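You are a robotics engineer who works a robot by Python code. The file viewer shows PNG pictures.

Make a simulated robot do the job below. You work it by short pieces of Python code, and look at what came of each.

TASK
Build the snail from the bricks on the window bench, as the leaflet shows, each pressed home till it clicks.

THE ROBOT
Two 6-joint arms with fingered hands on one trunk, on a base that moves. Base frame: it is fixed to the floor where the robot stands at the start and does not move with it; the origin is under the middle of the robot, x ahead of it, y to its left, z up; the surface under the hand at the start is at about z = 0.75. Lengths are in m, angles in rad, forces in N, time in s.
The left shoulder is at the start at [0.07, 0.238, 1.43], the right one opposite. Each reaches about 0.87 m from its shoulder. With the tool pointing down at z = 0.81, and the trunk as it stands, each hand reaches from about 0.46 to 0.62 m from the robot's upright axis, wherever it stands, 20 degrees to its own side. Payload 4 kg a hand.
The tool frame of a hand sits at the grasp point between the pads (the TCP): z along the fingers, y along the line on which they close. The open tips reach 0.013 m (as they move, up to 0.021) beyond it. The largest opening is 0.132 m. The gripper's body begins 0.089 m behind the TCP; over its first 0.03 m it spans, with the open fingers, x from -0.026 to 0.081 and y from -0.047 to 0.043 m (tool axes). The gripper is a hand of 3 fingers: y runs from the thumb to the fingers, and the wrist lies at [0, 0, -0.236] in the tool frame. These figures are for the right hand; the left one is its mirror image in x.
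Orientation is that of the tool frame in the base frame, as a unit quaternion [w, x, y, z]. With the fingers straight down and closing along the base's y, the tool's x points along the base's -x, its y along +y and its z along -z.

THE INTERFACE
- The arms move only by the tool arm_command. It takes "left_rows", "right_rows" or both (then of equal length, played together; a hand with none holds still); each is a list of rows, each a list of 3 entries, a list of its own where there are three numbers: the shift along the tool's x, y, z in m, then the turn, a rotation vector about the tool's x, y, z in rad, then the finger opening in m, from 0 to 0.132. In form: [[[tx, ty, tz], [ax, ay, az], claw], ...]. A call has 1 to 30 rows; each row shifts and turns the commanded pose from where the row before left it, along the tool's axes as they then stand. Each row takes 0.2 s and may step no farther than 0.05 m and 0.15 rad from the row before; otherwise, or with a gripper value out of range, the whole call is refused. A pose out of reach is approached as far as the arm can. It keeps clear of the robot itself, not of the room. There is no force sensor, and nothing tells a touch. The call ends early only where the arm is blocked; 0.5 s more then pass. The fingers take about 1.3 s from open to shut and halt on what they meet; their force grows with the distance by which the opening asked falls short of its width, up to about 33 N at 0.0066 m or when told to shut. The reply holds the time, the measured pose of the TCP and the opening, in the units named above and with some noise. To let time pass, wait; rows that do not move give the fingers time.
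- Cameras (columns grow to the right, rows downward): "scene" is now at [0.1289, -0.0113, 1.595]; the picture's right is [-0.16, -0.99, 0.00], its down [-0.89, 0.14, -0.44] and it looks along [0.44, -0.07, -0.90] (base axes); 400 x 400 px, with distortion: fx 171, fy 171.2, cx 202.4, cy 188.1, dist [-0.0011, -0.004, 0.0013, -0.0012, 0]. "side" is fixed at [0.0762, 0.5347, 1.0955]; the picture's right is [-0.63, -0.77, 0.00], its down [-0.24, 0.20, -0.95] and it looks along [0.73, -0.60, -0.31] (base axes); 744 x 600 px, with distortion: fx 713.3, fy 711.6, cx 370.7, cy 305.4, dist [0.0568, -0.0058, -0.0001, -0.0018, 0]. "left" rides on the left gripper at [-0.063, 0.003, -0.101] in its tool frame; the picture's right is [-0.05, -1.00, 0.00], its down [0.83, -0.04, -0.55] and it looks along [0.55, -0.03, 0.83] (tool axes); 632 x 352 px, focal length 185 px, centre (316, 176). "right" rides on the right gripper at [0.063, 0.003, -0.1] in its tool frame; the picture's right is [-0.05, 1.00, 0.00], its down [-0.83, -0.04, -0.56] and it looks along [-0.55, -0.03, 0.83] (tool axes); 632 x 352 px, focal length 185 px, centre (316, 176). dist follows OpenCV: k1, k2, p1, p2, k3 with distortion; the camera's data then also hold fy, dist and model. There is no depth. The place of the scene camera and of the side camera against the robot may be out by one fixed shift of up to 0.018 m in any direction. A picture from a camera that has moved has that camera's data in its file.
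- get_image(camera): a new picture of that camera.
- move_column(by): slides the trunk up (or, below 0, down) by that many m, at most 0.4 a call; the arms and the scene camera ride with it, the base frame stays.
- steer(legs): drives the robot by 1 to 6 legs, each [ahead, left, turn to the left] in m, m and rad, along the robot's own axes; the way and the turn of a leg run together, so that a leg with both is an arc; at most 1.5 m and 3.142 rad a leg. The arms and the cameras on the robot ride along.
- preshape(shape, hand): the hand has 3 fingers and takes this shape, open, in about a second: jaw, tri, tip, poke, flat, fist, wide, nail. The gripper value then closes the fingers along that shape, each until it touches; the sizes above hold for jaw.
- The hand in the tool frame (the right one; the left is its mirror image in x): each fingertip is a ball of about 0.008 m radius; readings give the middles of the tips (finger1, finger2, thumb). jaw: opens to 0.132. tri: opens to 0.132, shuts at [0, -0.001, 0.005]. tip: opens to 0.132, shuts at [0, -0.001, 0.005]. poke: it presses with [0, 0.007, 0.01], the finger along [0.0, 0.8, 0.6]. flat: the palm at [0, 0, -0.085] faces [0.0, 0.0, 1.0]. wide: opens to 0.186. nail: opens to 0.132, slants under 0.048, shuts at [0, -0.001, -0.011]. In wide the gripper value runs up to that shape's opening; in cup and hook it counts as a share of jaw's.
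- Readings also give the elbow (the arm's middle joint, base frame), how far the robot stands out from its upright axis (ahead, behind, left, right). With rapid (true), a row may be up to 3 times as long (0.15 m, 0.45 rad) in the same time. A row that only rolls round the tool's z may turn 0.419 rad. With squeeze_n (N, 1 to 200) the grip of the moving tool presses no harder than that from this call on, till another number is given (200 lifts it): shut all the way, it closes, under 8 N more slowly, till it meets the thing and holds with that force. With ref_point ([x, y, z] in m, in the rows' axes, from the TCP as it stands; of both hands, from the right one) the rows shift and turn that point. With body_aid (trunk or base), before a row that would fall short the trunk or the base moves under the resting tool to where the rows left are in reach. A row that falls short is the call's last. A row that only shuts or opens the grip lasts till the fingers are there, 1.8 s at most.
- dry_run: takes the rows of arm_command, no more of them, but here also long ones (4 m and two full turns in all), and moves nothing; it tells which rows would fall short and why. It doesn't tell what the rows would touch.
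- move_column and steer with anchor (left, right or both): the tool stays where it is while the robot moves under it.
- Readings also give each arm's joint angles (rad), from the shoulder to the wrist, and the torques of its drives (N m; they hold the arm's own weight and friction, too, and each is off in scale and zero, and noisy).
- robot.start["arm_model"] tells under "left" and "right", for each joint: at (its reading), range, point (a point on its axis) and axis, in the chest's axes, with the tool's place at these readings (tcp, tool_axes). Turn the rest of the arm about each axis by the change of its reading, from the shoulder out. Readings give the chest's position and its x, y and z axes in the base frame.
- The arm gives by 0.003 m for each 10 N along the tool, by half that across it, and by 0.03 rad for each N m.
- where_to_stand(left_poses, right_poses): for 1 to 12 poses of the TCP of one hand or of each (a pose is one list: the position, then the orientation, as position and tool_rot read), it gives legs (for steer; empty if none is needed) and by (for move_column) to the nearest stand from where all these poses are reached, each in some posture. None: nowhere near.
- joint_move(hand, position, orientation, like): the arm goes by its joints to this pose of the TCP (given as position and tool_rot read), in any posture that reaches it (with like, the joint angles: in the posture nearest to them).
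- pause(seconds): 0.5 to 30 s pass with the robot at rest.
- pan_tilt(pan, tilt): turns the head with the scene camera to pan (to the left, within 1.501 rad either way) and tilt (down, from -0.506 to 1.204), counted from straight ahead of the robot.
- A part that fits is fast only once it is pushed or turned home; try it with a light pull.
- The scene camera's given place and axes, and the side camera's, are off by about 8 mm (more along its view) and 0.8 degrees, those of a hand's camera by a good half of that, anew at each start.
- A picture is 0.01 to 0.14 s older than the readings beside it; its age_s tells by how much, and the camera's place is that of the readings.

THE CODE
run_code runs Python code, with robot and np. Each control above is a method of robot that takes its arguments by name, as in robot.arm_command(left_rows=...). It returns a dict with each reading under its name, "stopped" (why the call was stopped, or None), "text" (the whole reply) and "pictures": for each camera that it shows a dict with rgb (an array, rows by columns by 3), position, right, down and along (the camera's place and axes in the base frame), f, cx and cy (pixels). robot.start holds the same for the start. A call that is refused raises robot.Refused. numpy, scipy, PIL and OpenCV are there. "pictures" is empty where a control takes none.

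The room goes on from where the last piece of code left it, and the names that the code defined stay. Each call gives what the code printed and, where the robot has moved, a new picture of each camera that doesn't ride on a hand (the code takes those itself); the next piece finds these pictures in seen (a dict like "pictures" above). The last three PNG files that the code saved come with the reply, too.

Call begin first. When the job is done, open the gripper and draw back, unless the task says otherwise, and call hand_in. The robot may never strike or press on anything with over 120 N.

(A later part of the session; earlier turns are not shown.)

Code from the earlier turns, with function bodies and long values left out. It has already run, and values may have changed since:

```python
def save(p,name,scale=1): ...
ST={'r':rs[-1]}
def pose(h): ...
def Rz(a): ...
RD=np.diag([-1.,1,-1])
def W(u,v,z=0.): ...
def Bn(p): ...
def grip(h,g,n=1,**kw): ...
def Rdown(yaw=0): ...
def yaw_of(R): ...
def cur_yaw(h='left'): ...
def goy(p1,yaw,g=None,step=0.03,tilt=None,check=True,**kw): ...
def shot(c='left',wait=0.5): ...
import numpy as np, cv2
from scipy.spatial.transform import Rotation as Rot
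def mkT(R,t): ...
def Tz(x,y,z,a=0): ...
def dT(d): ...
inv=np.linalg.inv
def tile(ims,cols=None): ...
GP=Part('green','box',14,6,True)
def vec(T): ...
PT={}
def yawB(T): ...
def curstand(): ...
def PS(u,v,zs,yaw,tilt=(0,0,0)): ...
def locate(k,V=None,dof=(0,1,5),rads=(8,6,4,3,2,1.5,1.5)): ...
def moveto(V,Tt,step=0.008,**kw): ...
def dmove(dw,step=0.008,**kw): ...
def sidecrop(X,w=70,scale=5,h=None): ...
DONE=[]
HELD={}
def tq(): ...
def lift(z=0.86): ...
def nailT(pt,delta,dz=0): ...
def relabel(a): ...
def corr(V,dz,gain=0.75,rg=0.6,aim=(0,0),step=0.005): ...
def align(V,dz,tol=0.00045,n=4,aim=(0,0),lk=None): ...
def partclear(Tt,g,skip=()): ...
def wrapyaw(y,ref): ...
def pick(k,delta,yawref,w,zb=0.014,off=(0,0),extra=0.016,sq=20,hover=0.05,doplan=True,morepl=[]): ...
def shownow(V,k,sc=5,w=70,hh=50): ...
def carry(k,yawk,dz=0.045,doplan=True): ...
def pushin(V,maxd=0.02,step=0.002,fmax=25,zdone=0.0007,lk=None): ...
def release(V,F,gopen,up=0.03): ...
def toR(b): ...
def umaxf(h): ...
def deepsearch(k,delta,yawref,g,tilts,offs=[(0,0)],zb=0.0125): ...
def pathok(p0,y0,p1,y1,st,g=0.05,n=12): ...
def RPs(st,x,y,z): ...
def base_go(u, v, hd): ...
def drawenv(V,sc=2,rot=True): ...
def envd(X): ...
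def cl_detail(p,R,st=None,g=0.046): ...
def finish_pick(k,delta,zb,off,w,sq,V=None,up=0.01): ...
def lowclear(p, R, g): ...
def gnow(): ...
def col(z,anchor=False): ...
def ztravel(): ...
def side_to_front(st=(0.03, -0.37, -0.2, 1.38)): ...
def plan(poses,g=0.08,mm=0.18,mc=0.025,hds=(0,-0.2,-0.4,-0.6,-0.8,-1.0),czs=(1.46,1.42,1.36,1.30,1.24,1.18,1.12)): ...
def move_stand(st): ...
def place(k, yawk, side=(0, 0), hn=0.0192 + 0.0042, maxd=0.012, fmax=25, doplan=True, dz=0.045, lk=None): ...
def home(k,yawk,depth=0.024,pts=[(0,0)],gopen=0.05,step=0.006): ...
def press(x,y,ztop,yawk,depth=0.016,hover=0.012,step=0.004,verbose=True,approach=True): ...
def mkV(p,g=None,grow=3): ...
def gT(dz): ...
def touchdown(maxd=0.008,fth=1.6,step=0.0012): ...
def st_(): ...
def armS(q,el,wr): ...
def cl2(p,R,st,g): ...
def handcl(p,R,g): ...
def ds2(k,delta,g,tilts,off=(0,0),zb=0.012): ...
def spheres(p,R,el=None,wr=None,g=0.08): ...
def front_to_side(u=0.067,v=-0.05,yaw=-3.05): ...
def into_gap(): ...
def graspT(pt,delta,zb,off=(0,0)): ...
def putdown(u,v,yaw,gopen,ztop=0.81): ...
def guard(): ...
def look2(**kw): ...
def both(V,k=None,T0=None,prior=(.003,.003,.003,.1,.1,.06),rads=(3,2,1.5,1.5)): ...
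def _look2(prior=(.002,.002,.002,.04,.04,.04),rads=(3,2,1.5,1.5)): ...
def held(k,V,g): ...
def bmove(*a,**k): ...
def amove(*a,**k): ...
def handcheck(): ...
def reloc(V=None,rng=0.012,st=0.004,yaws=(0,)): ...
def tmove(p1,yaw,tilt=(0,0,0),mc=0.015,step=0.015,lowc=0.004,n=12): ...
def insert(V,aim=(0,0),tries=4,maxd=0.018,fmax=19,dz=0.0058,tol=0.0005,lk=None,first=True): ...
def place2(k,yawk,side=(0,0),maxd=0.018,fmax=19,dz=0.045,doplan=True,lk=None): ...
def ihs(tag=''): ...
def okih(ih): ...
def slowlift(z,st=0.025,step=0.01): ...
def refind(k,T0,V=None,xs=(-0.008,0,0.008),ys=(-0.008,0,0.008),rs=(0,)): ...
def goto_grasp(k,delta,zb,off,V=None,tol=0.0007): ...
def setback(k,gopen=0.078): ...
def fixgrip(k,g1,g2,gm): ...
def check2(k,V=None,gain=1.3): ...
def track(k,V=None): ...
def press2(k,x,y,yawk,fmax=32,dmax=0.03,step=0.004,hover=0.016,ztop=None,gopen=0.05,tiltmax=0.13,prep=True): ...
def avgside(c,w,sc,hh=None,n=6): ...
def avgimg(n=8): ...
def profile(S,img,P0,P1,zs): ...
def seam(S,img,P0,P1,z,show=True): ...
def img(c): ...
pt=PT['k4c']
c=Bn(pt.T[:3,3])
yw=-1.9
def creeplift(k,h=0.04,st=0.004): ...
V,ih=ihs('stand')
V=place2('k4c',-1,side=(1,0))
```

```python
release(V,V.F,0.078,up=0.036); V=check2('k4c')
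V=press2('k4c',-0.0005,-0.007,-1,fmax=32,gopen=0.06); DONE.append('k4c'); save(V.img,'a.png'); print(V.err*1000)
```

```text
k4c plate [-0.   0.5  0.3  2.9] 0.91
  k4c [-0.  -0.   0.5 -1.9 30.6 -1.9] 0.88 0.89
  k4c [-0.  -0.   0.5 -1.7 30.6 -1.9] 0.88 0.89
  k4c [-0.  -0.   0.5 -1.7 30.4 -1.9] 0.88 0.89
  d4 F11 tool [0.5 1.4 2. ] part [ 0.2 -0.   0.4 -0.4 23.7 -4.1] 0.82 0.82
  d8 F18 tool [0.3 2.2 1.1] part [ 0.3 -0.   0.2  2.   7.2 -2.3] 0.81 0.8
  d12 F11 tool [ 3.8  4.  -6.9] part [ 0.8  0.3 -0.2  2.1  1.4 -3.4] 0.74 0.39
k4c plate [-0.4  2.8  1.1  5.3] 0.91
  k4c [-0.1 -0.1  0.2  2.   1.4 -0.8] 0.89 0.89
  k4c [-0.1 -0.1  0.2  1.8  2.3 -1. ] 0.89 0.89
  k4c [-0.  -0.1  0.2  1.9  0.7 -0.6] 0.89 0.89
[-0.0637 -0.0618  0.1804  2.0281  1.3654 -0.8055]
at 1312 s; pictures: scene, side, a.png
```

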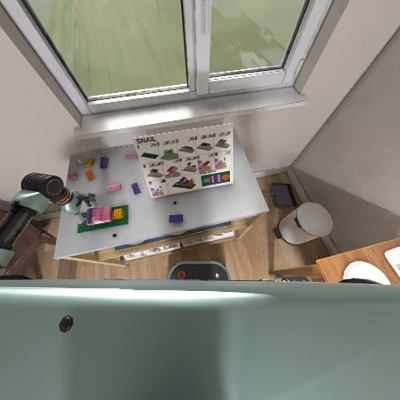

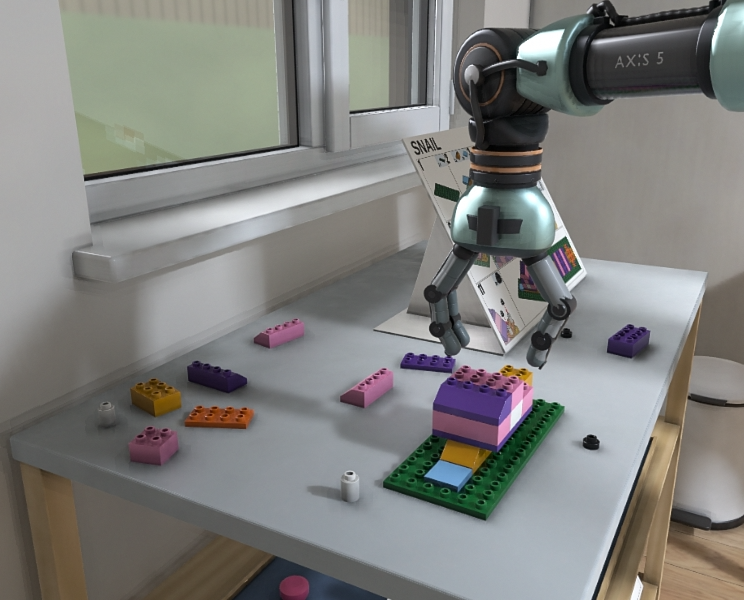

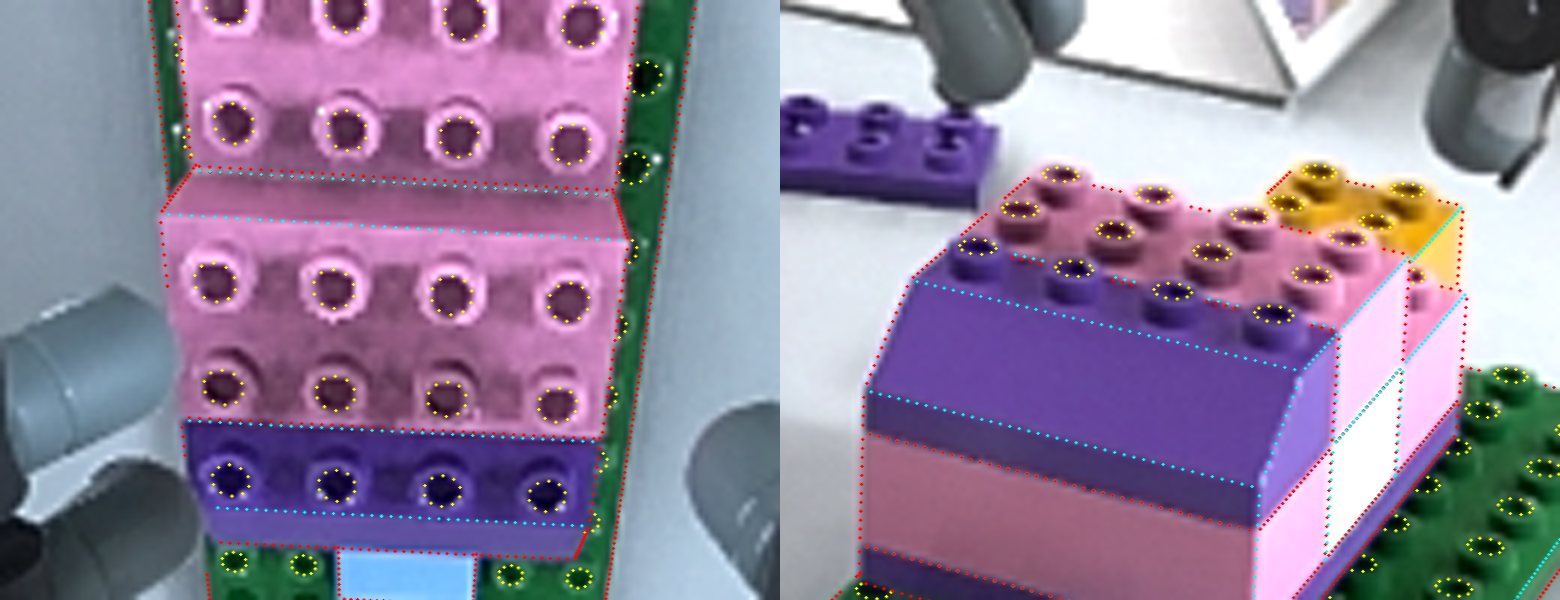

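```python
V=home('k4c',-1,depth=0.024,pts=[(0,-0.008)]); print(V.err*1000); save(V.img,'a.png'); save(V.side,'b.png'); print(DONE, Bn(GP.T[:3,3]), yawB(GP.T))
for k in ['psb','ksa','y3','org','wrb','sp3','p24','ksb']: print(k,Bn(PT[k].T[:3,3]),round(yawB(PT[k].T),3))
```

```text
press  | d6 [ 0.1 -0.1 -0.6] F12 | d12 [ 0.4  0.  -5.1] F15 | d18 [ 0.4  0.5 -5.5] F23 | d24 [ 0.4  1.1 -6. ] F34
k4c plate [-0.8  0.9  0.3  0.6] 0.92
  k4c [-0.1 -0.1  0.1 -1.6  3.5 -1. ] 0.88 0.89
[-0.0796 -0.0861  0.0853 -1.626   3.4568 -1.0073]
['ys', 'tile', 'y4a', 'y4b', 'p46', 'y2', 'k4b', 'w4', 'k4a', 'psa', 'k4c'] [ 0.4772 -0.1216  0.7508] -1.5688602960528168
psb [ 0.798  -0.1042  0.7508] 1.531
ksa [ 0.8215 -0.2514  0.7508] 2.984
y3 [ 0.8138 -0.0256  0.7508] -0.232
org [ 0.7317 -0.033   0.7508] 2.007
wrb [0.8257 0.029  0.7508] -0.355
sp3 [0.7366 0.0504 0.7508] 1.843
p24 [ 0.607  -0.2701  0.7508] 1.861
ksb [ 0.6326 -0.1636  0.7508] 3.14
at 1330 s; pictures: scene, side, a.png, b.png
```

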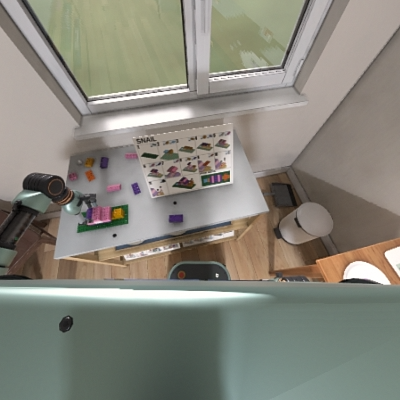

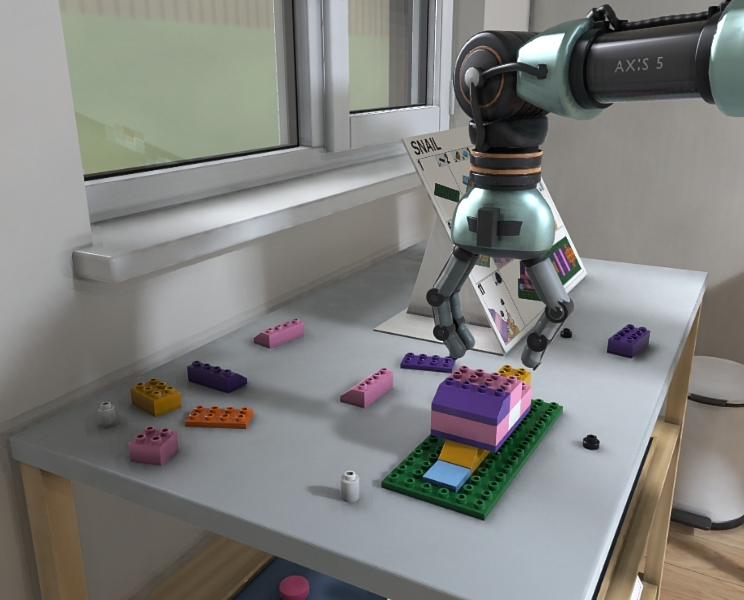

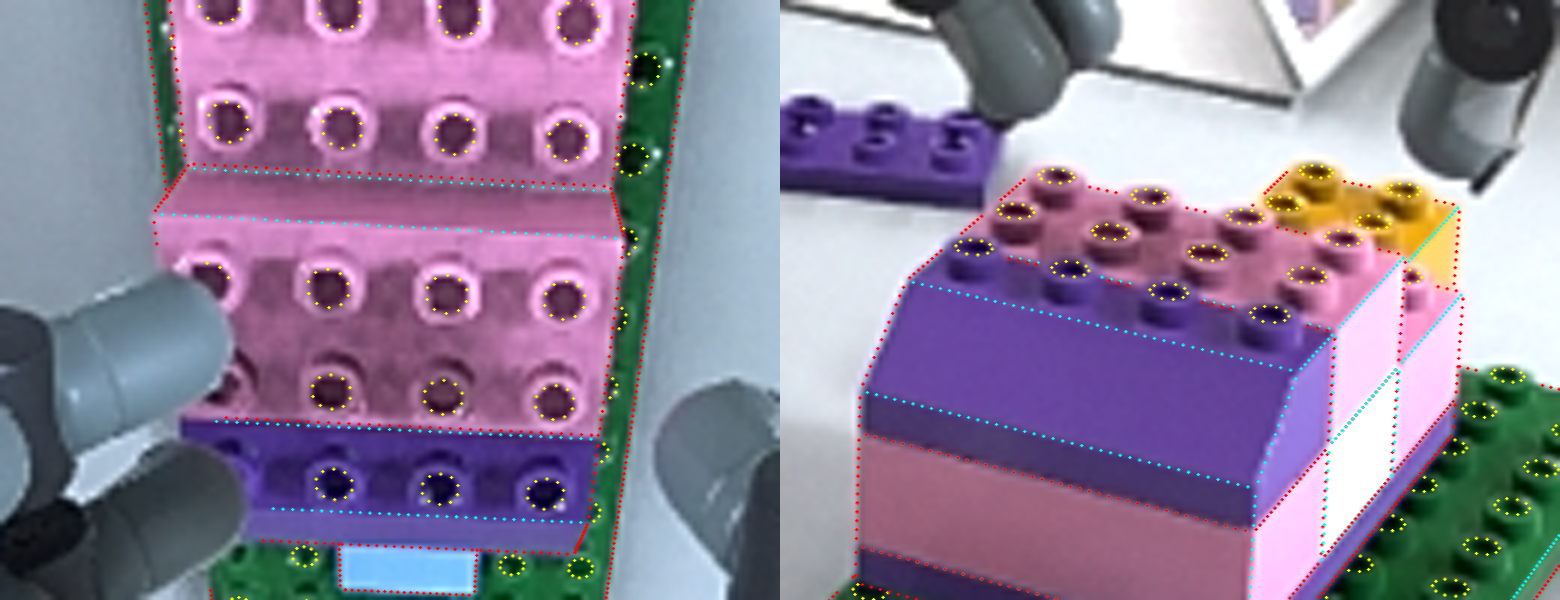

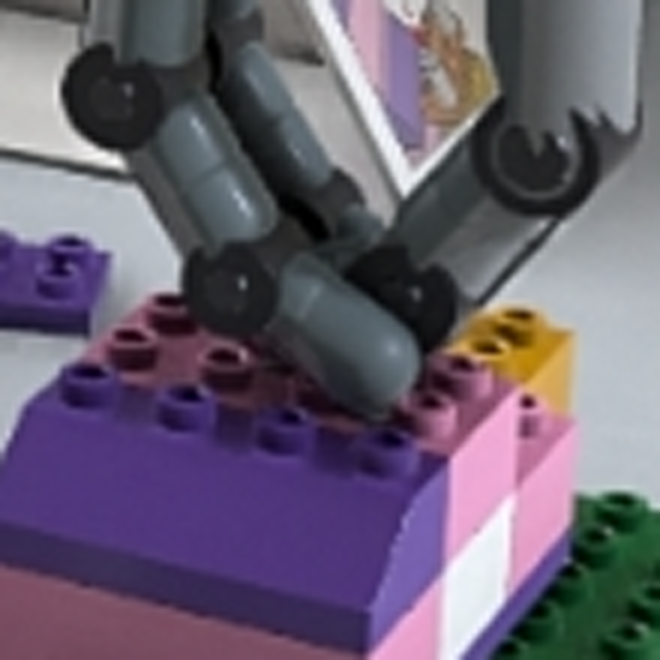

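```python
grip('left',0.05); lift(0.88)
front_to_side()
p=shot(); save(p,'a.png',2)
```

```text
base [ 0.008  -0.1981 -0.203 ]
base [ 0.0053 -0.198  -0.991 ]
base [ 0.0099 -0.0504 -0.995 ]
base [ 0.0134 -0.0523 -1.56  ]
base [ 0.063  -0.0469 -1.564 ]
stand [ 0.063  -0.0469 -1.564   1.4539] [ 0.7274 -0.2011  0.8466] -3.0468829571144984
at 1352 s; pictures: scene, side, a.png
```

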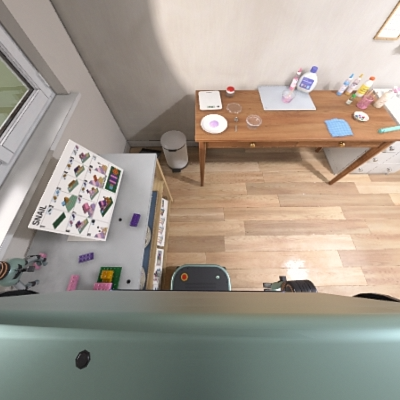

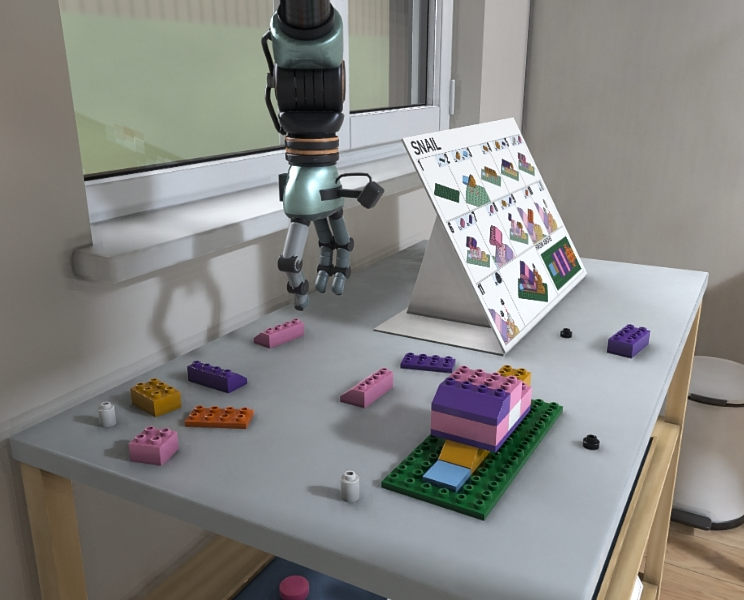

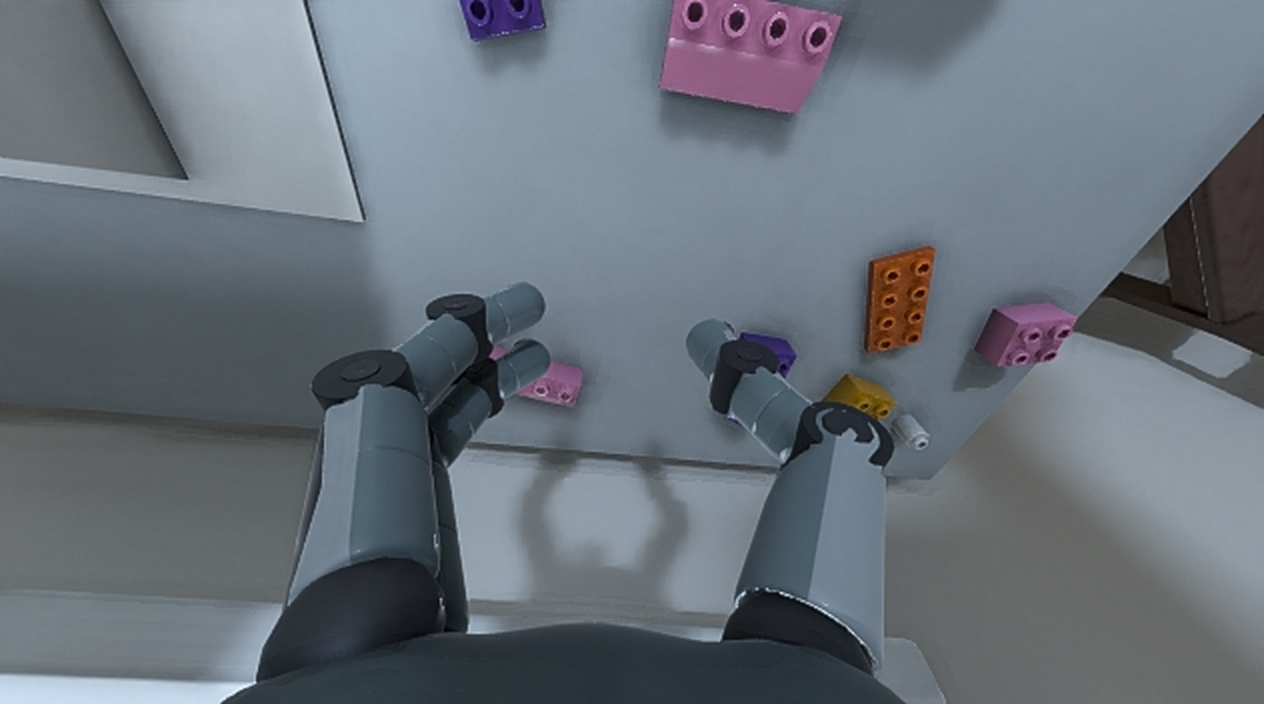

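```python
def gT(k,delta,zb,off=(0,0),lean=0.0):
    # grasp pose with the wrist leaning towards the robot (-u) by lean
    pt=PT[k]; Rl=Rot.from_rotvec((W(0,1,0)-W(0,0,0))*(-lean)).as_matrix()
    T=pt.T@mkT(Rz(delta)@RD,[off[0],off[1],zb]); T[:3,:3]=Rl@T[:3,:3]; return T@Tz(0,0,-0.0048)
T=gT('ksa',0,0.009,(0.0025,0),0.1); print(Bn(T[:3,3]),Bn(T[:3,3]-0.2*T[:3,2]))
for k,dl,zb,off,g in [('ksa',0,0.0095,(0.0025,0),0.078),('psb',np.pi/2,0.009,(0,0.018),0.05),('y3',np.pi,0.0105,(-0.006,0),0.048),('wrb',-2.8,0.0105,(0,0),0.032)]:
    for lean in (0.0,0.08,0.14,0.2):
        T=gT(k,dl,zb,off,lean); best=[]
        for v in (-0.05,-0.08,-0.116):
          for cz in (1.45,1.41,1.37,1.33,1.29):
            st=[0.067,v,-1.57,cz]; r=[cl2(T[:3,3]+[0,0,dz],T[:3,:3],st,g) for dz in (0,0.03)]
            if None in r: continue
            best.append((round(min(min(x[1] for x in r)/0.15,min(x[0] for x in r)/0.025),2),v,cz,round(min(x[0] for x in r),3),round(min(x[1] for x in r),2)))
        best.sort(reverse=True)
        print(k,lean,Bn(T[:3,3]),round(yaw_of(T[:3,:3]),2),handcl(T[:3,3],T[:3,:3],g).min().round(3),handcl(T[:3,3]+[0,0,0.03],T[:3,:3],g).min().round(3),partclear(T,g,[k]),best[:3])
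```

```text
[ 0.8186 -0.251   0.7646] [ 0.7986 -0.251   0.9636]
ksa 0.0 [ 0.819  -0.251   0.7651] -3.3 -0.007 -0.004 (0.0654, 'psb') [(np.float64(0.69), -0.05, 1.33, np.float64(0.061), np.float64(0.1)), (np.float64(0.32), -0.08, 1.33, np.float64(0.06), np.float64(0.05)), (np.float64(0.07), -0.116, 1.37, np.float64(0.062), np.float64(0.01))]
ksa 0.08 [ 0.8187 -0.251   0.7651] -3.3 0.004 0.006 (0.0657, 'psb') [(np.float64(1.06), -0.08, 1.37, np.float64(0.077), np.float64(0.16)), (np.float64(0.92), -0.116, 1.37, np.float64(0.077), np.float64(0.14)), (np.float64(0.61), -0.05, 1.37, np.float64(0.077), np.float64(0.09))]
ksa 0.14 [ 0.8184 -0.251   0.7651] -3.3 0.012 0.013 (0.0659, 'psb') [(np.float64(1.31), -0.05, 1.37, np.float64(0.084), np.float64(0.2)), (np.float64(1.03), -0.08, 1.37, np.float64(0.084), np.float64(0.15)), (np.float64(0.75), -0.116, 1.37, np.float64(0.085), np.float64(0.11))]
ksa 0.2 [ 0.8181 -0.251   0.765 ] -3.3 0.02 0.021 (0.0661, 'psb') [(np.float64(1.22), -0.05, 1.37, np.float64(0.081), np.float64(0.18)), (np.float64(1.02), -0.116, 1.41, np.float64(0.077), np.float64(0.15)), (np.float64(0.92), -0.08, 1.37, np.float64(0.081), np.float64(0.14))]
psb 0.0 [ 0.78   -0.1034  0.7646] -3.18 0.032 0.032 (0.0193, 'y3') [(np.float64(1.01), -0.05, 1.41, np.float64(0.091), np.float64(0.15)), (np.float64(0.92), -0.08, 1.41, np.float64(0.092), np.float64(0.14)), (np.float64(0.64), -0.116, 1.41, np.float64(0.092), np.float64(0.1))]
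psb 0.08 [ 0.7797 -0.1034  0.7646] -3.18 0.042 0.043 (0.0196, 'y3') [(np.float64(1.49), -0.08, 1.41, np.float64(0.104), np.float64(0.22)), (np.float64(1.43), -0.05, 1.41, np.float64(0.104), np.float64(0.21)), (np.float64(1.14), -0.116, 1.41, np.float64(0.104), np.float64(0.17))]
psb 0.14 [ 0.7794 -0.1034  0.7646] -3.18 0.05 0.051 (0.02, 'y3') [(np.float64(1.36), -0.05, 1.41, np.float64(0.113), np.float64(0.2)), (np.float64(1.07), -0.08, 1.41, np.float64(0.113), np.float64(0.16)), (np.float64(0.75), -0.116, 1.41, np.float64(0.114), np.float64(0.11))]
psb 0.2 [ 0.7791 -0.1034  0.7645] -3.18 0.058 0.059 (0.0203, 'y3') [(np.float64(1.24), -0.05, 1.45, np.float64(0.123), np.float64(0.19)), (np.float64(1.12), -0.08, 1.45, np.float64(0.124), np.float64(0.17)), (np.float64(0.96), -0.05, 1.41, np.float64(0.122), np.float64(0.14))]
y3 0.0 [ 0.808  -0.0242  0.7661] -3.37 0.005 0.006 (0.0023, 'wrb') [(np.float64(0.82), -0.05, 1.37, np.float64(0.072), np.float64(0.12)), (np.float64(0.32), -0.08, 1.37, np.float64(0.072), np.float64(0.05)), (np.float64(-1.28), -0.116, 1.33, np.float64(0.071), np.float64(-0.19))]
y3 0.08 [ 0.8076 -0.0242  0.7661] -3.37 0.015 0.017 (0.0032, 'wrb') [(np.float64(0.04), -0.116, 1.37, np.float64(0.087), np.float64(0.01)), (np.float64(0.01), -0.05, 1.37, np.float64(0.087), np.float64(0.0)), (np.float64(-0.05), -0.08, 1.37, np.float64(0.087), np.float64(-0.01))]
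y3 0.14 [ 0.8073 -0.0242  0.7661] -3.38 0.023 0.025 (0.0037, 'wrb') [(np.float64(0.8), -0.05, 1.41, np.float64(0.095), np.float64(0.12)), (np.float64(0.3), -0.08, 1.41, np.float64(0.095), np.float64(0.04)), (np.float64(-0.5), -0.05, 1.37, np.float64(0.095), np.float64(-0.07))]
y3 0.2 [ 0.8071 -0.0242  0.766 ] -3.38 0.031 0.032 (0.0043, 'wrb') [(np.float64(0.77), -0.05, 1.41, np.float64(0.103), np.float64(0.12)), (np.float64(0.75), -0.08, 1.41, np.float64(0.103), np.float64(0.11)), (np.float64(0.41), -0.116, 1.41, np.float64(0.103), np.float64(0.06))]
wrb 0.0 [0.8257 0.029  0.7661] -3.15 0.02 0.016 (0.0005, 'y3') [(np.float64(-0.29), -0.05, 1.33, np.float64(0.055), np.float64(-0.04)), (np.float64(-1.73), -0.116, 1.29, np.float64(0.055), np.float64(-0.26)), (np.float64(-2.5), -0.08, 1.29, np.float64(0.054), np.float64(-0.37))]
wrb 0.08 [0.8253 0.029  0.7661] -3.16 0.026 0.02 (-0.0005, 'y3') [(np.float64(-0.61), -0.116, 1.33, np.float64(0.074), np.float64(-0.09)), (np.float64(-1.14), -0.08, 1.33, np.float64(0.073), np.float64(-0.17)), (np.float64(-1.43), -0.05, 1.33, np.float64(0.072), np.float64(-0.21))]
wrb 0.14 [0.8251 0.029  0.7661] -3.16 0.031 0.023 (-0.0013, 'y3') [(np.float64(0.23), -0.05, 1.37, np.float64(0.087), np.float64(0.03)), (np.float64(0.12), -0.08, 1.37, np.float64(0.088), np.float64(0.02)), (np.float64(-1.32), -0.116, 1.33, np.float64(0.087), np.float64(-0.2))]
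wrb 0.2 [0.8248 0.029  0.766 ] -3.16 0.037 0.027 (-0.002, 'y3') [(np.float64(-0.15), -0.08, 1.37, np.float64(0.101), np.float64(-0.02)), (np.float64(-0.28), -0.05, 1.37, np.float64(0.1), np.float64(-0.04)), (np.float64(-0.34), -0.116, 1.37, np.float64(0.1), np.float64(-0.05))]
at 1352 s; pictures: none, as the robot has not moved
```

```python
def tmoveT(T,step=0.015,**kw):
    yw=wrapyaw(yaw_of(T[:3,:3]),cur_yaw())
    for i in range(3):
        tl=Rot.from_matrix(T[:3,:3]@Rdown(yw).T).as_rotvec(); yw+=tl[2]
    tl=Rot.from_matrix(T[:3,:3]@Rdown(yw).T).as_rotvec()
    return tmove(T[:3,3],yw,tl,step=step,**kw)
def goto_pose(k,Tg,V=None,tol=0.0009,hov=0.013):
    V=locate(k,V,rads=(6,4,3,2,1.5,1.5)); moveto(V,Tz(0,0,hov)@Tg(),step=0.006)
    V=locate(k,rads=(3,2,1.5,1.5)); moveto(V,Tg(),step=0.004)
    for i in range(3):
        V=locate(k,rads=(3,2,1.5,1.5)); e=vec(inv(V.tool)@Tg()); print('  grasp err',(e*1000).round(1))
        if abs(e[0])<tol and abs(e[1])<0.0013 and abs(e[2])<0.001: break
        if i<2: moveto(V,V.tool@dT(e*0.7))
    return V
grip('left',0.048); col(1.41)
Tg=lambda:gT('psb',np.pi/2,0.009,(0,0.012),0.05)
tmove(W(0.75,-0.13,0.81),-3.15,step=0.02)
tmoveT(Tz(0,0,0.035)@Tg()); V=goto_pose('psb',Tg)
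V=fixgrip('psb',0.034,0.028,0.03); V,ih=ihs('grip')
save(shownow(V,'psb',sc=4,w=100,hh=70),'a.png')
```

```text
psb moved [-0.9 -0.4  0.   0.   0.  -4.4] 285 0.94 0.15
psb moved [ 0.6 -1.5  0.   0.   0.   3.9] 284 0.92 0.14
psb moved [-0.1  2.   0.   0.   0.  -3.4] 284 0.95 0.16
  grasp err [ 0.4 -1.2  0.4  3.8 -0.7  4.9]
psb moved [-2.  -1.5  0.   0.   0.  -4.2] 247 0.73 0.37
grip 1364.6 [  0.4   0.5   0.9   6.7 -49.6   8.2] 0.9 0.0288 [[21.6, 4.8], [21.2, 4.9], [-22.1, 2.6]]
at 1365 s; pictures: scene, side, a.png
```

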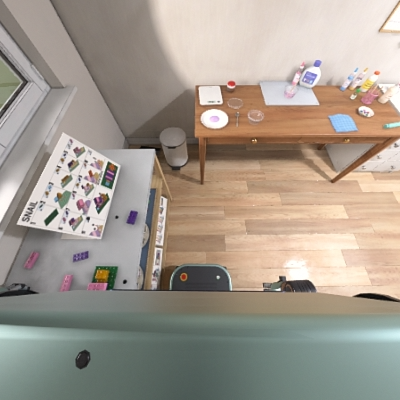

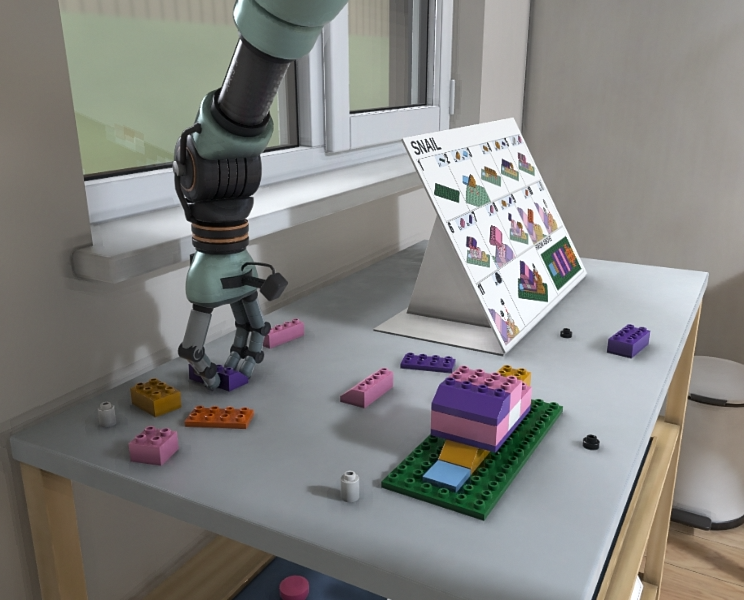

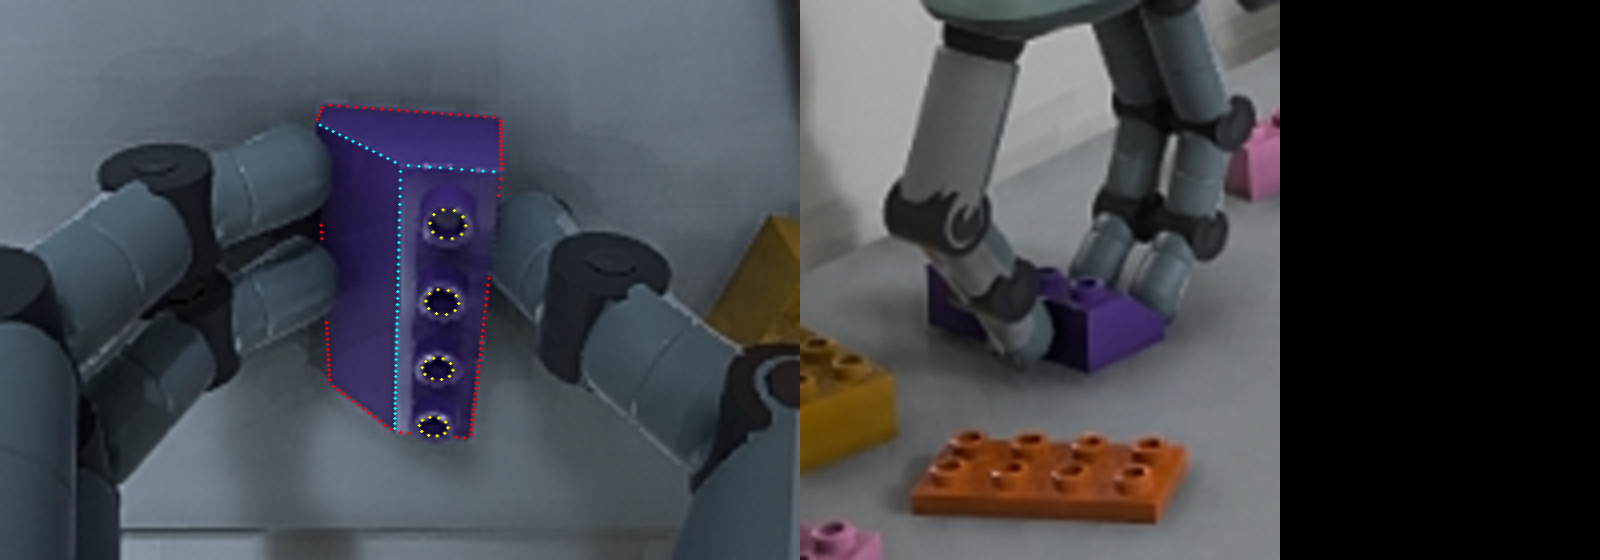

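```python
def dW(du,dv,dz=0): return W(du,dv,dz)-W(0,0,0)
dmove(dW(-0.01,-0.014,0.0005),0.006); dmove(dW(-0.085,0,0.0005),0.008); V,ih=ihs('drag'); dmove(dW(-0.008,0.012,0),0.006); V,ih=ihs('drag')
grip('left',0.044); HELD.clear(); dmove([0,0,0.035],0.008); V=refind('psb',PT['psb'].T,xs=(0,),ys=(0,))
print(Bn(PT['psb'].T[:3,3]),yawB(PT['psb'].T),partclear(graspT(PT['psb'],np.pi,0.009,(0.0025,0)),0.078,['psb']))
grip('left',0.078); col(1.37,True)
Tg=lambda:gT('ksa',0,0.0098,(0.0025,0),0.17)
T=Tg(); tmoveT(Tz(*dW(-0.06,0.02,0.04))@T,step=0.015); V=locate('ksa'); print(Bn(PT['ksa'].T[:3,3]))
save(V.p,'a.png',2)
```

```text
drag 1368.9 [  1.   -0.   -0.1   5.5 -62.8  27.5] 0.9 0.0271 [[21.6, 4.5], [21.2, 4.9], [-23.0, 4.3]]
drag 1370.3 [  0.4  -0.2   0.1   3.7 -26.8  26.2] 0.91 0.0271 [[21.6, 4.5], [21.2, 4.9], [-23.0, 4.3]]
[(0.92, array([  1.,  -1.,   0.,   0.,   0., -11.]))]
psb moved [-0.  0.  0.  0.  0. -0.] 285 0.93 0.18
[ 0.6981 -0.1073  0.7508] 1.5388360420027754 (0.0186, 'ksb')
Traceback (most recent call last):
  File "code158", line 7, in <module>
    T=Tg(); tmoveT(Tz(*dW(-0.06,0.02,0.04))@T,step=0.015); V=locate('ksa'); print(Bn(PT['ksa'].T[:3,3]))
            ~~~~~~^^^^^^^^^^^^^^^^^^^^^^^^^^^^^^^^^^^^^^^
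  File "code157", line 6, in tmoveT
    return tmove(T[:3,3],yw,tl,step=step,**kw)
  File "code111", line 4, in tmove
    m,cl,Q=evalstand(curstand(),ps,gnow()); assert m>0.03 and cl>mc,('path',m,cl)
                                                   ^^^^^^^^^^^^^^^^
AssertionError: ('path', np.float64(-0.01705613277657747), -1)
at 1375 s; pictures: scene, side
```

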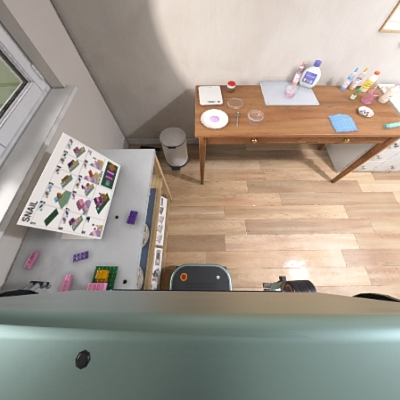

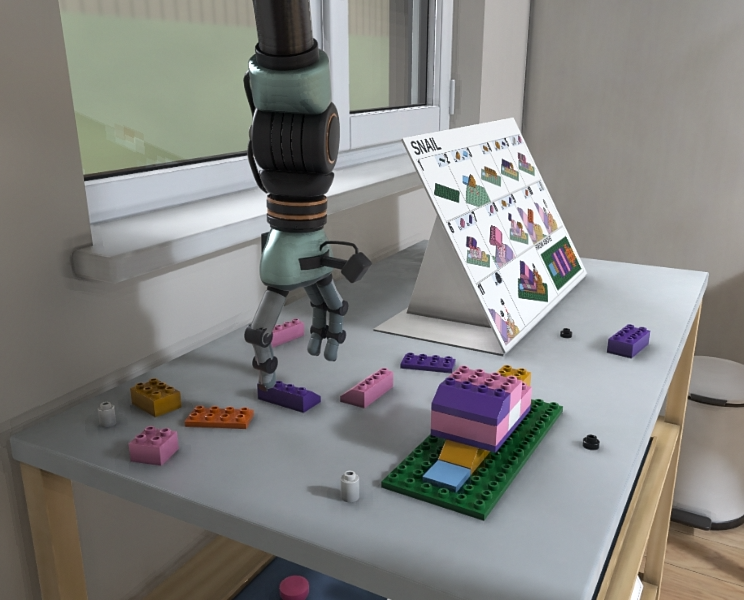

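```python
print(curstand(),Bn(pose('left')[0]),ST['r']['left_joint angles'])
def pathq(T1,st=None,n=6,T0=None,g=0.078):
    st=curstand() if st is None else st; p0,R0=pose('left') if T0 is None else (T0[:3,3],T0[:3,:3]); rv=Rot.from_matrix(T1[:3,:3]@R0.T).as_rotvec()
    for s in np.linspace(0,1,n):
        p=p0+(T1[:3,3]-p0)*s; R=Rot.from_rotvec(rv*s).as_matrix()@R0; r=cl2(p,R,st,g)
        print('  ',Bn(p).round(3),None if r is None else (round(r[0],3),round(r[1],2),r[2].round(2)),handcl(p,R,g).min().round(3))
T=Tg()
for cz in (1.37,1.39):
    st=curstand(); st[3]=cz; print(cz)
    Ta=Tz(*dW(-0.06,0.0,0.035))@gT('ksa',0,0.0098,(0.0025,0),0.05)
    pathq(Ta,st,4); pathq(Tz(0,0,0.03)@T,st,4,Ta); pathq(T,st,2,Tz(0,0,0.03)@T)
```

```text
[ 0.0628 -0.047  -1.564   1.4107] [ 0.6849 -0.1062  0.8008] [-1.147, 1.154, 0.0, 1.395, 1.431, -0.361, -0.365]
1.37
   [ 0.685 -0.106  0.801] None 0.134
   [ 0.71  -0.154  0.801] None 0.11
   [ 0.734 -0.203  0.801] (np.float64(0.118), np.float64(-0.04), array([-0.93,  1.29,  0.  ,  1.28,  1.62, -0.59, -0.56])) 0.085
   [ 0.759 -0.251  0.8  ] (np.float64(0.079), np.float64(0.12), array([-0.55,  1.13,  0.  ,  1.09,  1.41, -0.86, -0.7 ])) 0.061
   [ 0.759 -0.251  0.8  ] (np.float64(0.079), np.float64(0.12), array([-0.55,  1.13,  0.  ,  1.09,  1.41, -0.86, -0.7 ])) 0.061
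   [ 0.779 -0.251  0.799] (np.float64(0.082), np.float64(0.15), array([-0.49,  1.1 ,  0.  ,  1.02,  1.36, -0.87, -0.74])) 0.046
   [ 0.798 -0.251  0.797] (np.float64(0.085), np.float64(0.18), array([-0.42,  1.07,  0.  ,  0.94,  1.3 , -0.87, -0.78])) 0.032
   [ 0.818 -0.251  0.795] (np.float64(0.088), np.float64(0.2), array([-0.34,  1.05,  0.  ,  0.85,  1.24, -0.87, -0.83])) 0.017
   [ 0.818 -0.251  0.795] (np.float64(0.088), np.float64(0.2), array([-0.34,  1.05,  0.  ,  0.85,  1.24, -0.87, -0.83])) 0.017
   [ 0.818 -0.251  0.765] (np.float64(0.084), np.float64(0.21), array([-0.15,  0.94,  0.  ,  0.65,  1.15, -0.86, -0.96])) 0.016
1.39
   [ 0.685 -0.106  0.801] (np.float64(0.19), np.float64(-0.21), array([-1.31,  1.32,  0.  ,  1.46,  1.56, -0.24, -0.3 ])) 0.134
   [ 0.71  -0.154  0.801] (np.float64(0.161), np.float64(-0.0), array([-1.07,  1.25,  0.  ,  1.35,  1.57, -0.46, -0.47])) 0.11
   [ 0.734 -0.203  0.801] (np.float64(0.118), np.float64(0.1), array([-0.77,  1.15,  0.  ,  1.2 ,  1.47, -0.69, -0.6 ])) 0.085
   [ 0.759 -0.251  0.8  ] (np.float64(0.078), np.float64(0.21), array([-0.44,  1.04,  0.  ,  1.  ,  1.33, -0.89, -0.76])) 0.061
   [ 0.759 -0.251  0.8  ] (np.float64(0.078), np.float64(0.21), array([-0.44,  1.04,  0.  ,  1.  ,  1.33, -0.89, -0.76])) 0.061
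   [ 0.779 -0.251  0.799] (np.float64(0.081), np.float64(0.23), array([-0.38,  1.02,  0.  ,  0.92,  1.28, -0.89, -0.8 ])) 0.046
   [ 0.798 -0.251  0.797] (np.float64(0.084), np.float64(0.25), array([-0.31,  1.  ,  0.  ,  0.83,  1.23, -0.88, -0.85])) 0.032
   [ 0.818 -0.251  0.795] (np.float64(0.087), np.float64(0.25), array([-0.22,  0.98,  0.  ,  0.72,  1.18, -0.86, -0.91])) 0.017
   [ 0.818 -0.251  0.795] (np.float64(0.087), np.float64(0.25), array([-0.22,  0.98,  0.  ,  0.72,  1.18, -0.86, -0.91])) 0.017
   [ 0.818 -0.251  0.765] (np.float64(0.082), np.float64(0.08), array([ 0.02,  0.88,  0.  ,  0.43,  1.1 , -0.82, -1.11])) 0.016
at 1375 s; pictures: none, as the robot has not moved
```

```python
def goT(T,step=0.015):
    yw=wrapyaw(yaw_of(T[:3,:3]),cur_yaw())
    for i in range(3):
        tl=Rot.from_matrix(T[:3,:3]@Rdown(yw).T).as_rotvec(); yw+=tl[2]
    tl=Rot.from_matrix(T[:3,:3]@Rdown(yw).T).as_rotvec()
    guard(); return goy(T[:3,3],yw,tilt=tl,step=step)
Ta=Tz(*dW(-0.06,0.0,0.038))@gT('ksa',0,0.0098,(0.0025,0),0.05)
pathq(Ta,None,4); goT(Ta); col(1.375,True); print(curstand())
V=locate('ksa'); tmoveT(Tz(*dW(-0.012,0,0.032))@Tg(),step=0.01); V=locate('ksa')
save(tile([sidecrop(pose('left')[0]+[0,0,0.08],110,3,110)]),'b.png'); save(V.p,'a.png',2)
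```

```text
[ 0.685 -0.106  0.801] (np.float64(0.19), np.float64(-0.02), array([-1.12,  1.15,  0.  ,  1.38,  1.44, -0.39, -0.38])) 0.134
   [ 0.71  -0.154  0.802] (np.float64(0.163), np.float64(0.13), array([-0.91,  1.12,  0.  ,  1.27,  1.45, -0.56, -0.52])) 0.11
   [ 0.734 -0.203  0.803] (np.float64(0.119), np.float64(0.19), array([-0.66,  1.06,  0.  ,  1.12,  1.39, -0.74, -0.66])) 0.086
   [ 0.759 -0.251  0.803] (np.float64(0.079), np.float64(0.27), array([-0.35,  0.98,  0.  ,  0.91,  1.26, -0.91, -0.82])) 0.061
[ 0.0628 -0.047  -1.564   1.3733]
ksa moved [-1.1  1.6  0.   0.   0.  -6.2] 301 0.96 0.15
ksa moved [-0.6  0.3  0.   0.   0.   1. ] 309 0.96 0.21
at 1381 s; pictures: scene, side, b.png, a.png
```

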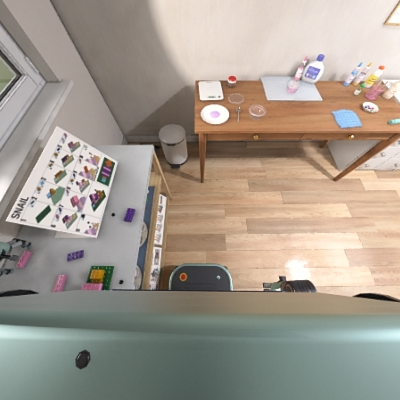

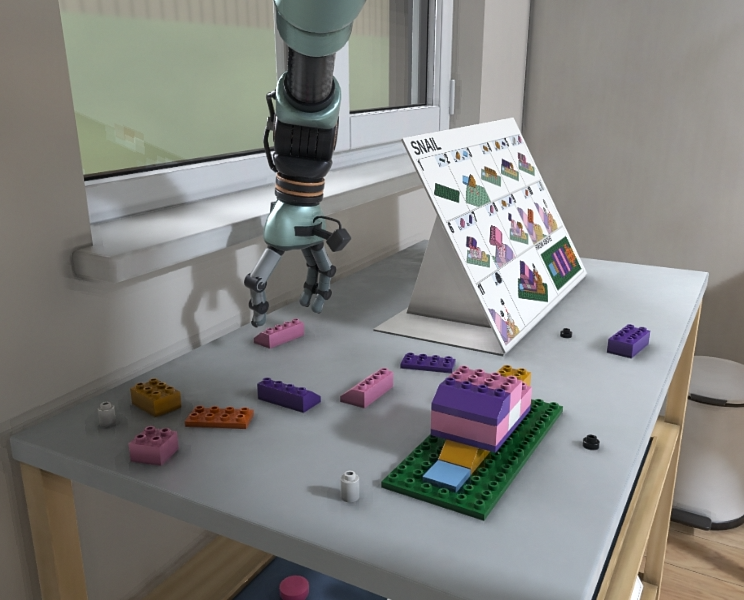

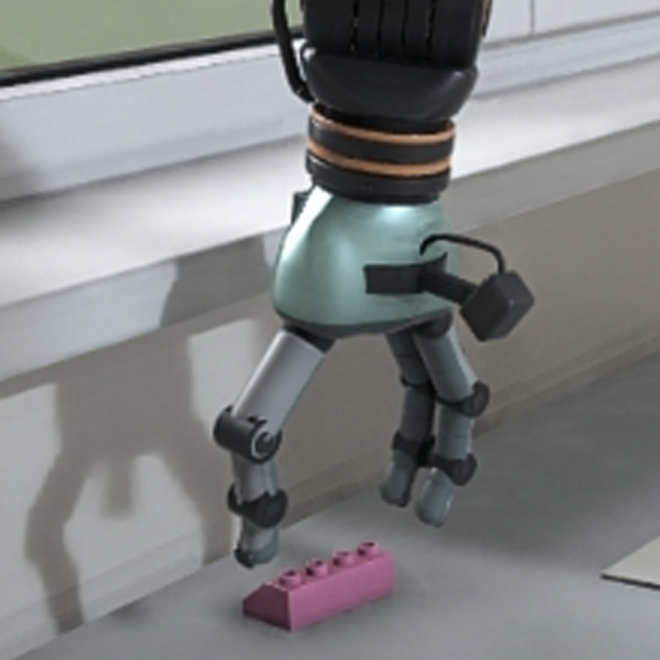

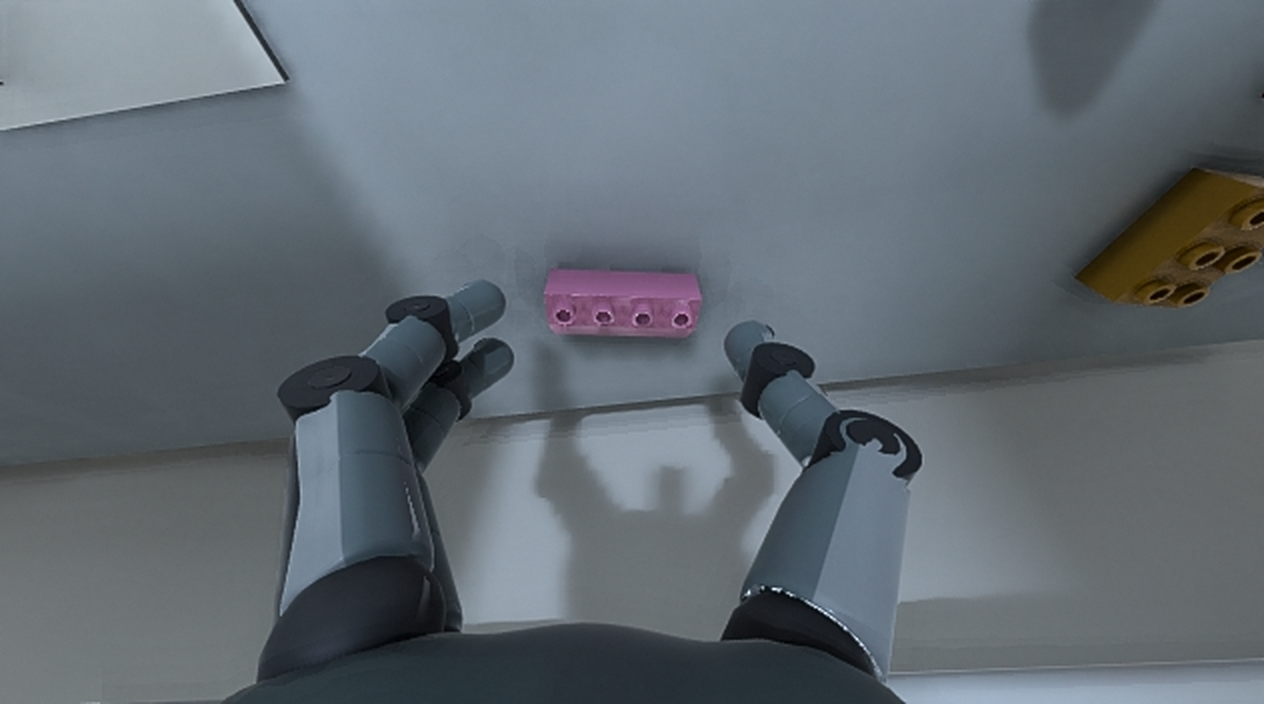

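```python
V=goto_pose('ksa',Tg,V)
V=fixgrip('ksa',0.066,0.059,0.062); V,ih=ihs('grip')
dmove(dW(-0.03,0.003,0.0005),0.006); V,ih=ihs('drag')
dmove(dW(-0.04,0.012,0.0005),0.008); V,ih=ihs('drag'); print(Bn(PT['ksa'].T[:3,3]),ST['r']['left_joint angles'])
pathq(Tz(*dW(-0.04,0.015,0))@V.tool,None,3)
save(shownow(V,'ksa',sc=4,w=100,hh=70),'a.png')
```

```text
ksa moved [ 0.  0.  0.  0.  0. -0.] 309 0.96 0.2
ksa moved [ 0.1 -1.3  0.   0.   0.   0.5] 303 0.95 0.18
ksa moved [1.  1.  0.  0.  0.  0.2] 302 0.91 0.2
  grasp err [-0.8 -0.3  2.2  4.7  3.4 -7.1]
ksa moved [ 0.4 -1.4  0.   0.   0.  -0.2] 302 0.9 0.19
  grasp err [-0.4  0.2  1.9  5.1 -1.4  1.6]
ksa moved [-0.3  0.3  0.   0.   0.   0.2] 302 0.92 0.25
  grasp err [-0.1 -0.1  2.6  8.4 -0.9  0.4]
ksa moved [-1.   0.7  0.   0.   0.   8.5] 245 0.91 0.2
grip 1389.8 [ 0.7  0.1  0.9 -4.1 -6.6 -2.7] 0.94 0.0599 [[38.3, 5.1], [38.5, 5.0], [-38.3, 4.1]]
drag 1392.0 [ 0.7 -0.3  1.  -3.7 -7.5 -2.7] 0.93 0.0597 [[36.3, 4.8], [36.7, 5.2], [-40.2, 4.4]]
drag 1394.1 [ 0.7 -0.4  1.  -8.2 -8.2 -1.3] 0.89 0.0599 [[38.2, 5.3], [36.7, 5.2], [-39.7, 4.6]]
[ 0.7509 -0.2381  0.7512] [-0.593, 1.033, 0.0, 1.164, 1.115, -0.747, -0.487]
   [ 0.749 -0.239  0.767] (np.float64(0.079), np.float64(0.23), array([-0.55,  1.02,  0.  ,  1.14,  1.1 , -0.78, -0.51])) 0.06
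   [ 0.728 -0.231  0.767] (np.float64(0.087), np.float64(0.21), array([-0.64,  1.04,  0.  ,  1.25,  1.06, -0.75, -0.39])) 0.067
   [ 0.708 -0.224  0.767] (np.float64(0.096), np.float64(0.2), array([-0.72,  1.05,  0.  ,  1.34,  1.01, -0.72, -0.28])) 0.075
at 1394 s; pictures: scene, side, a.png
```

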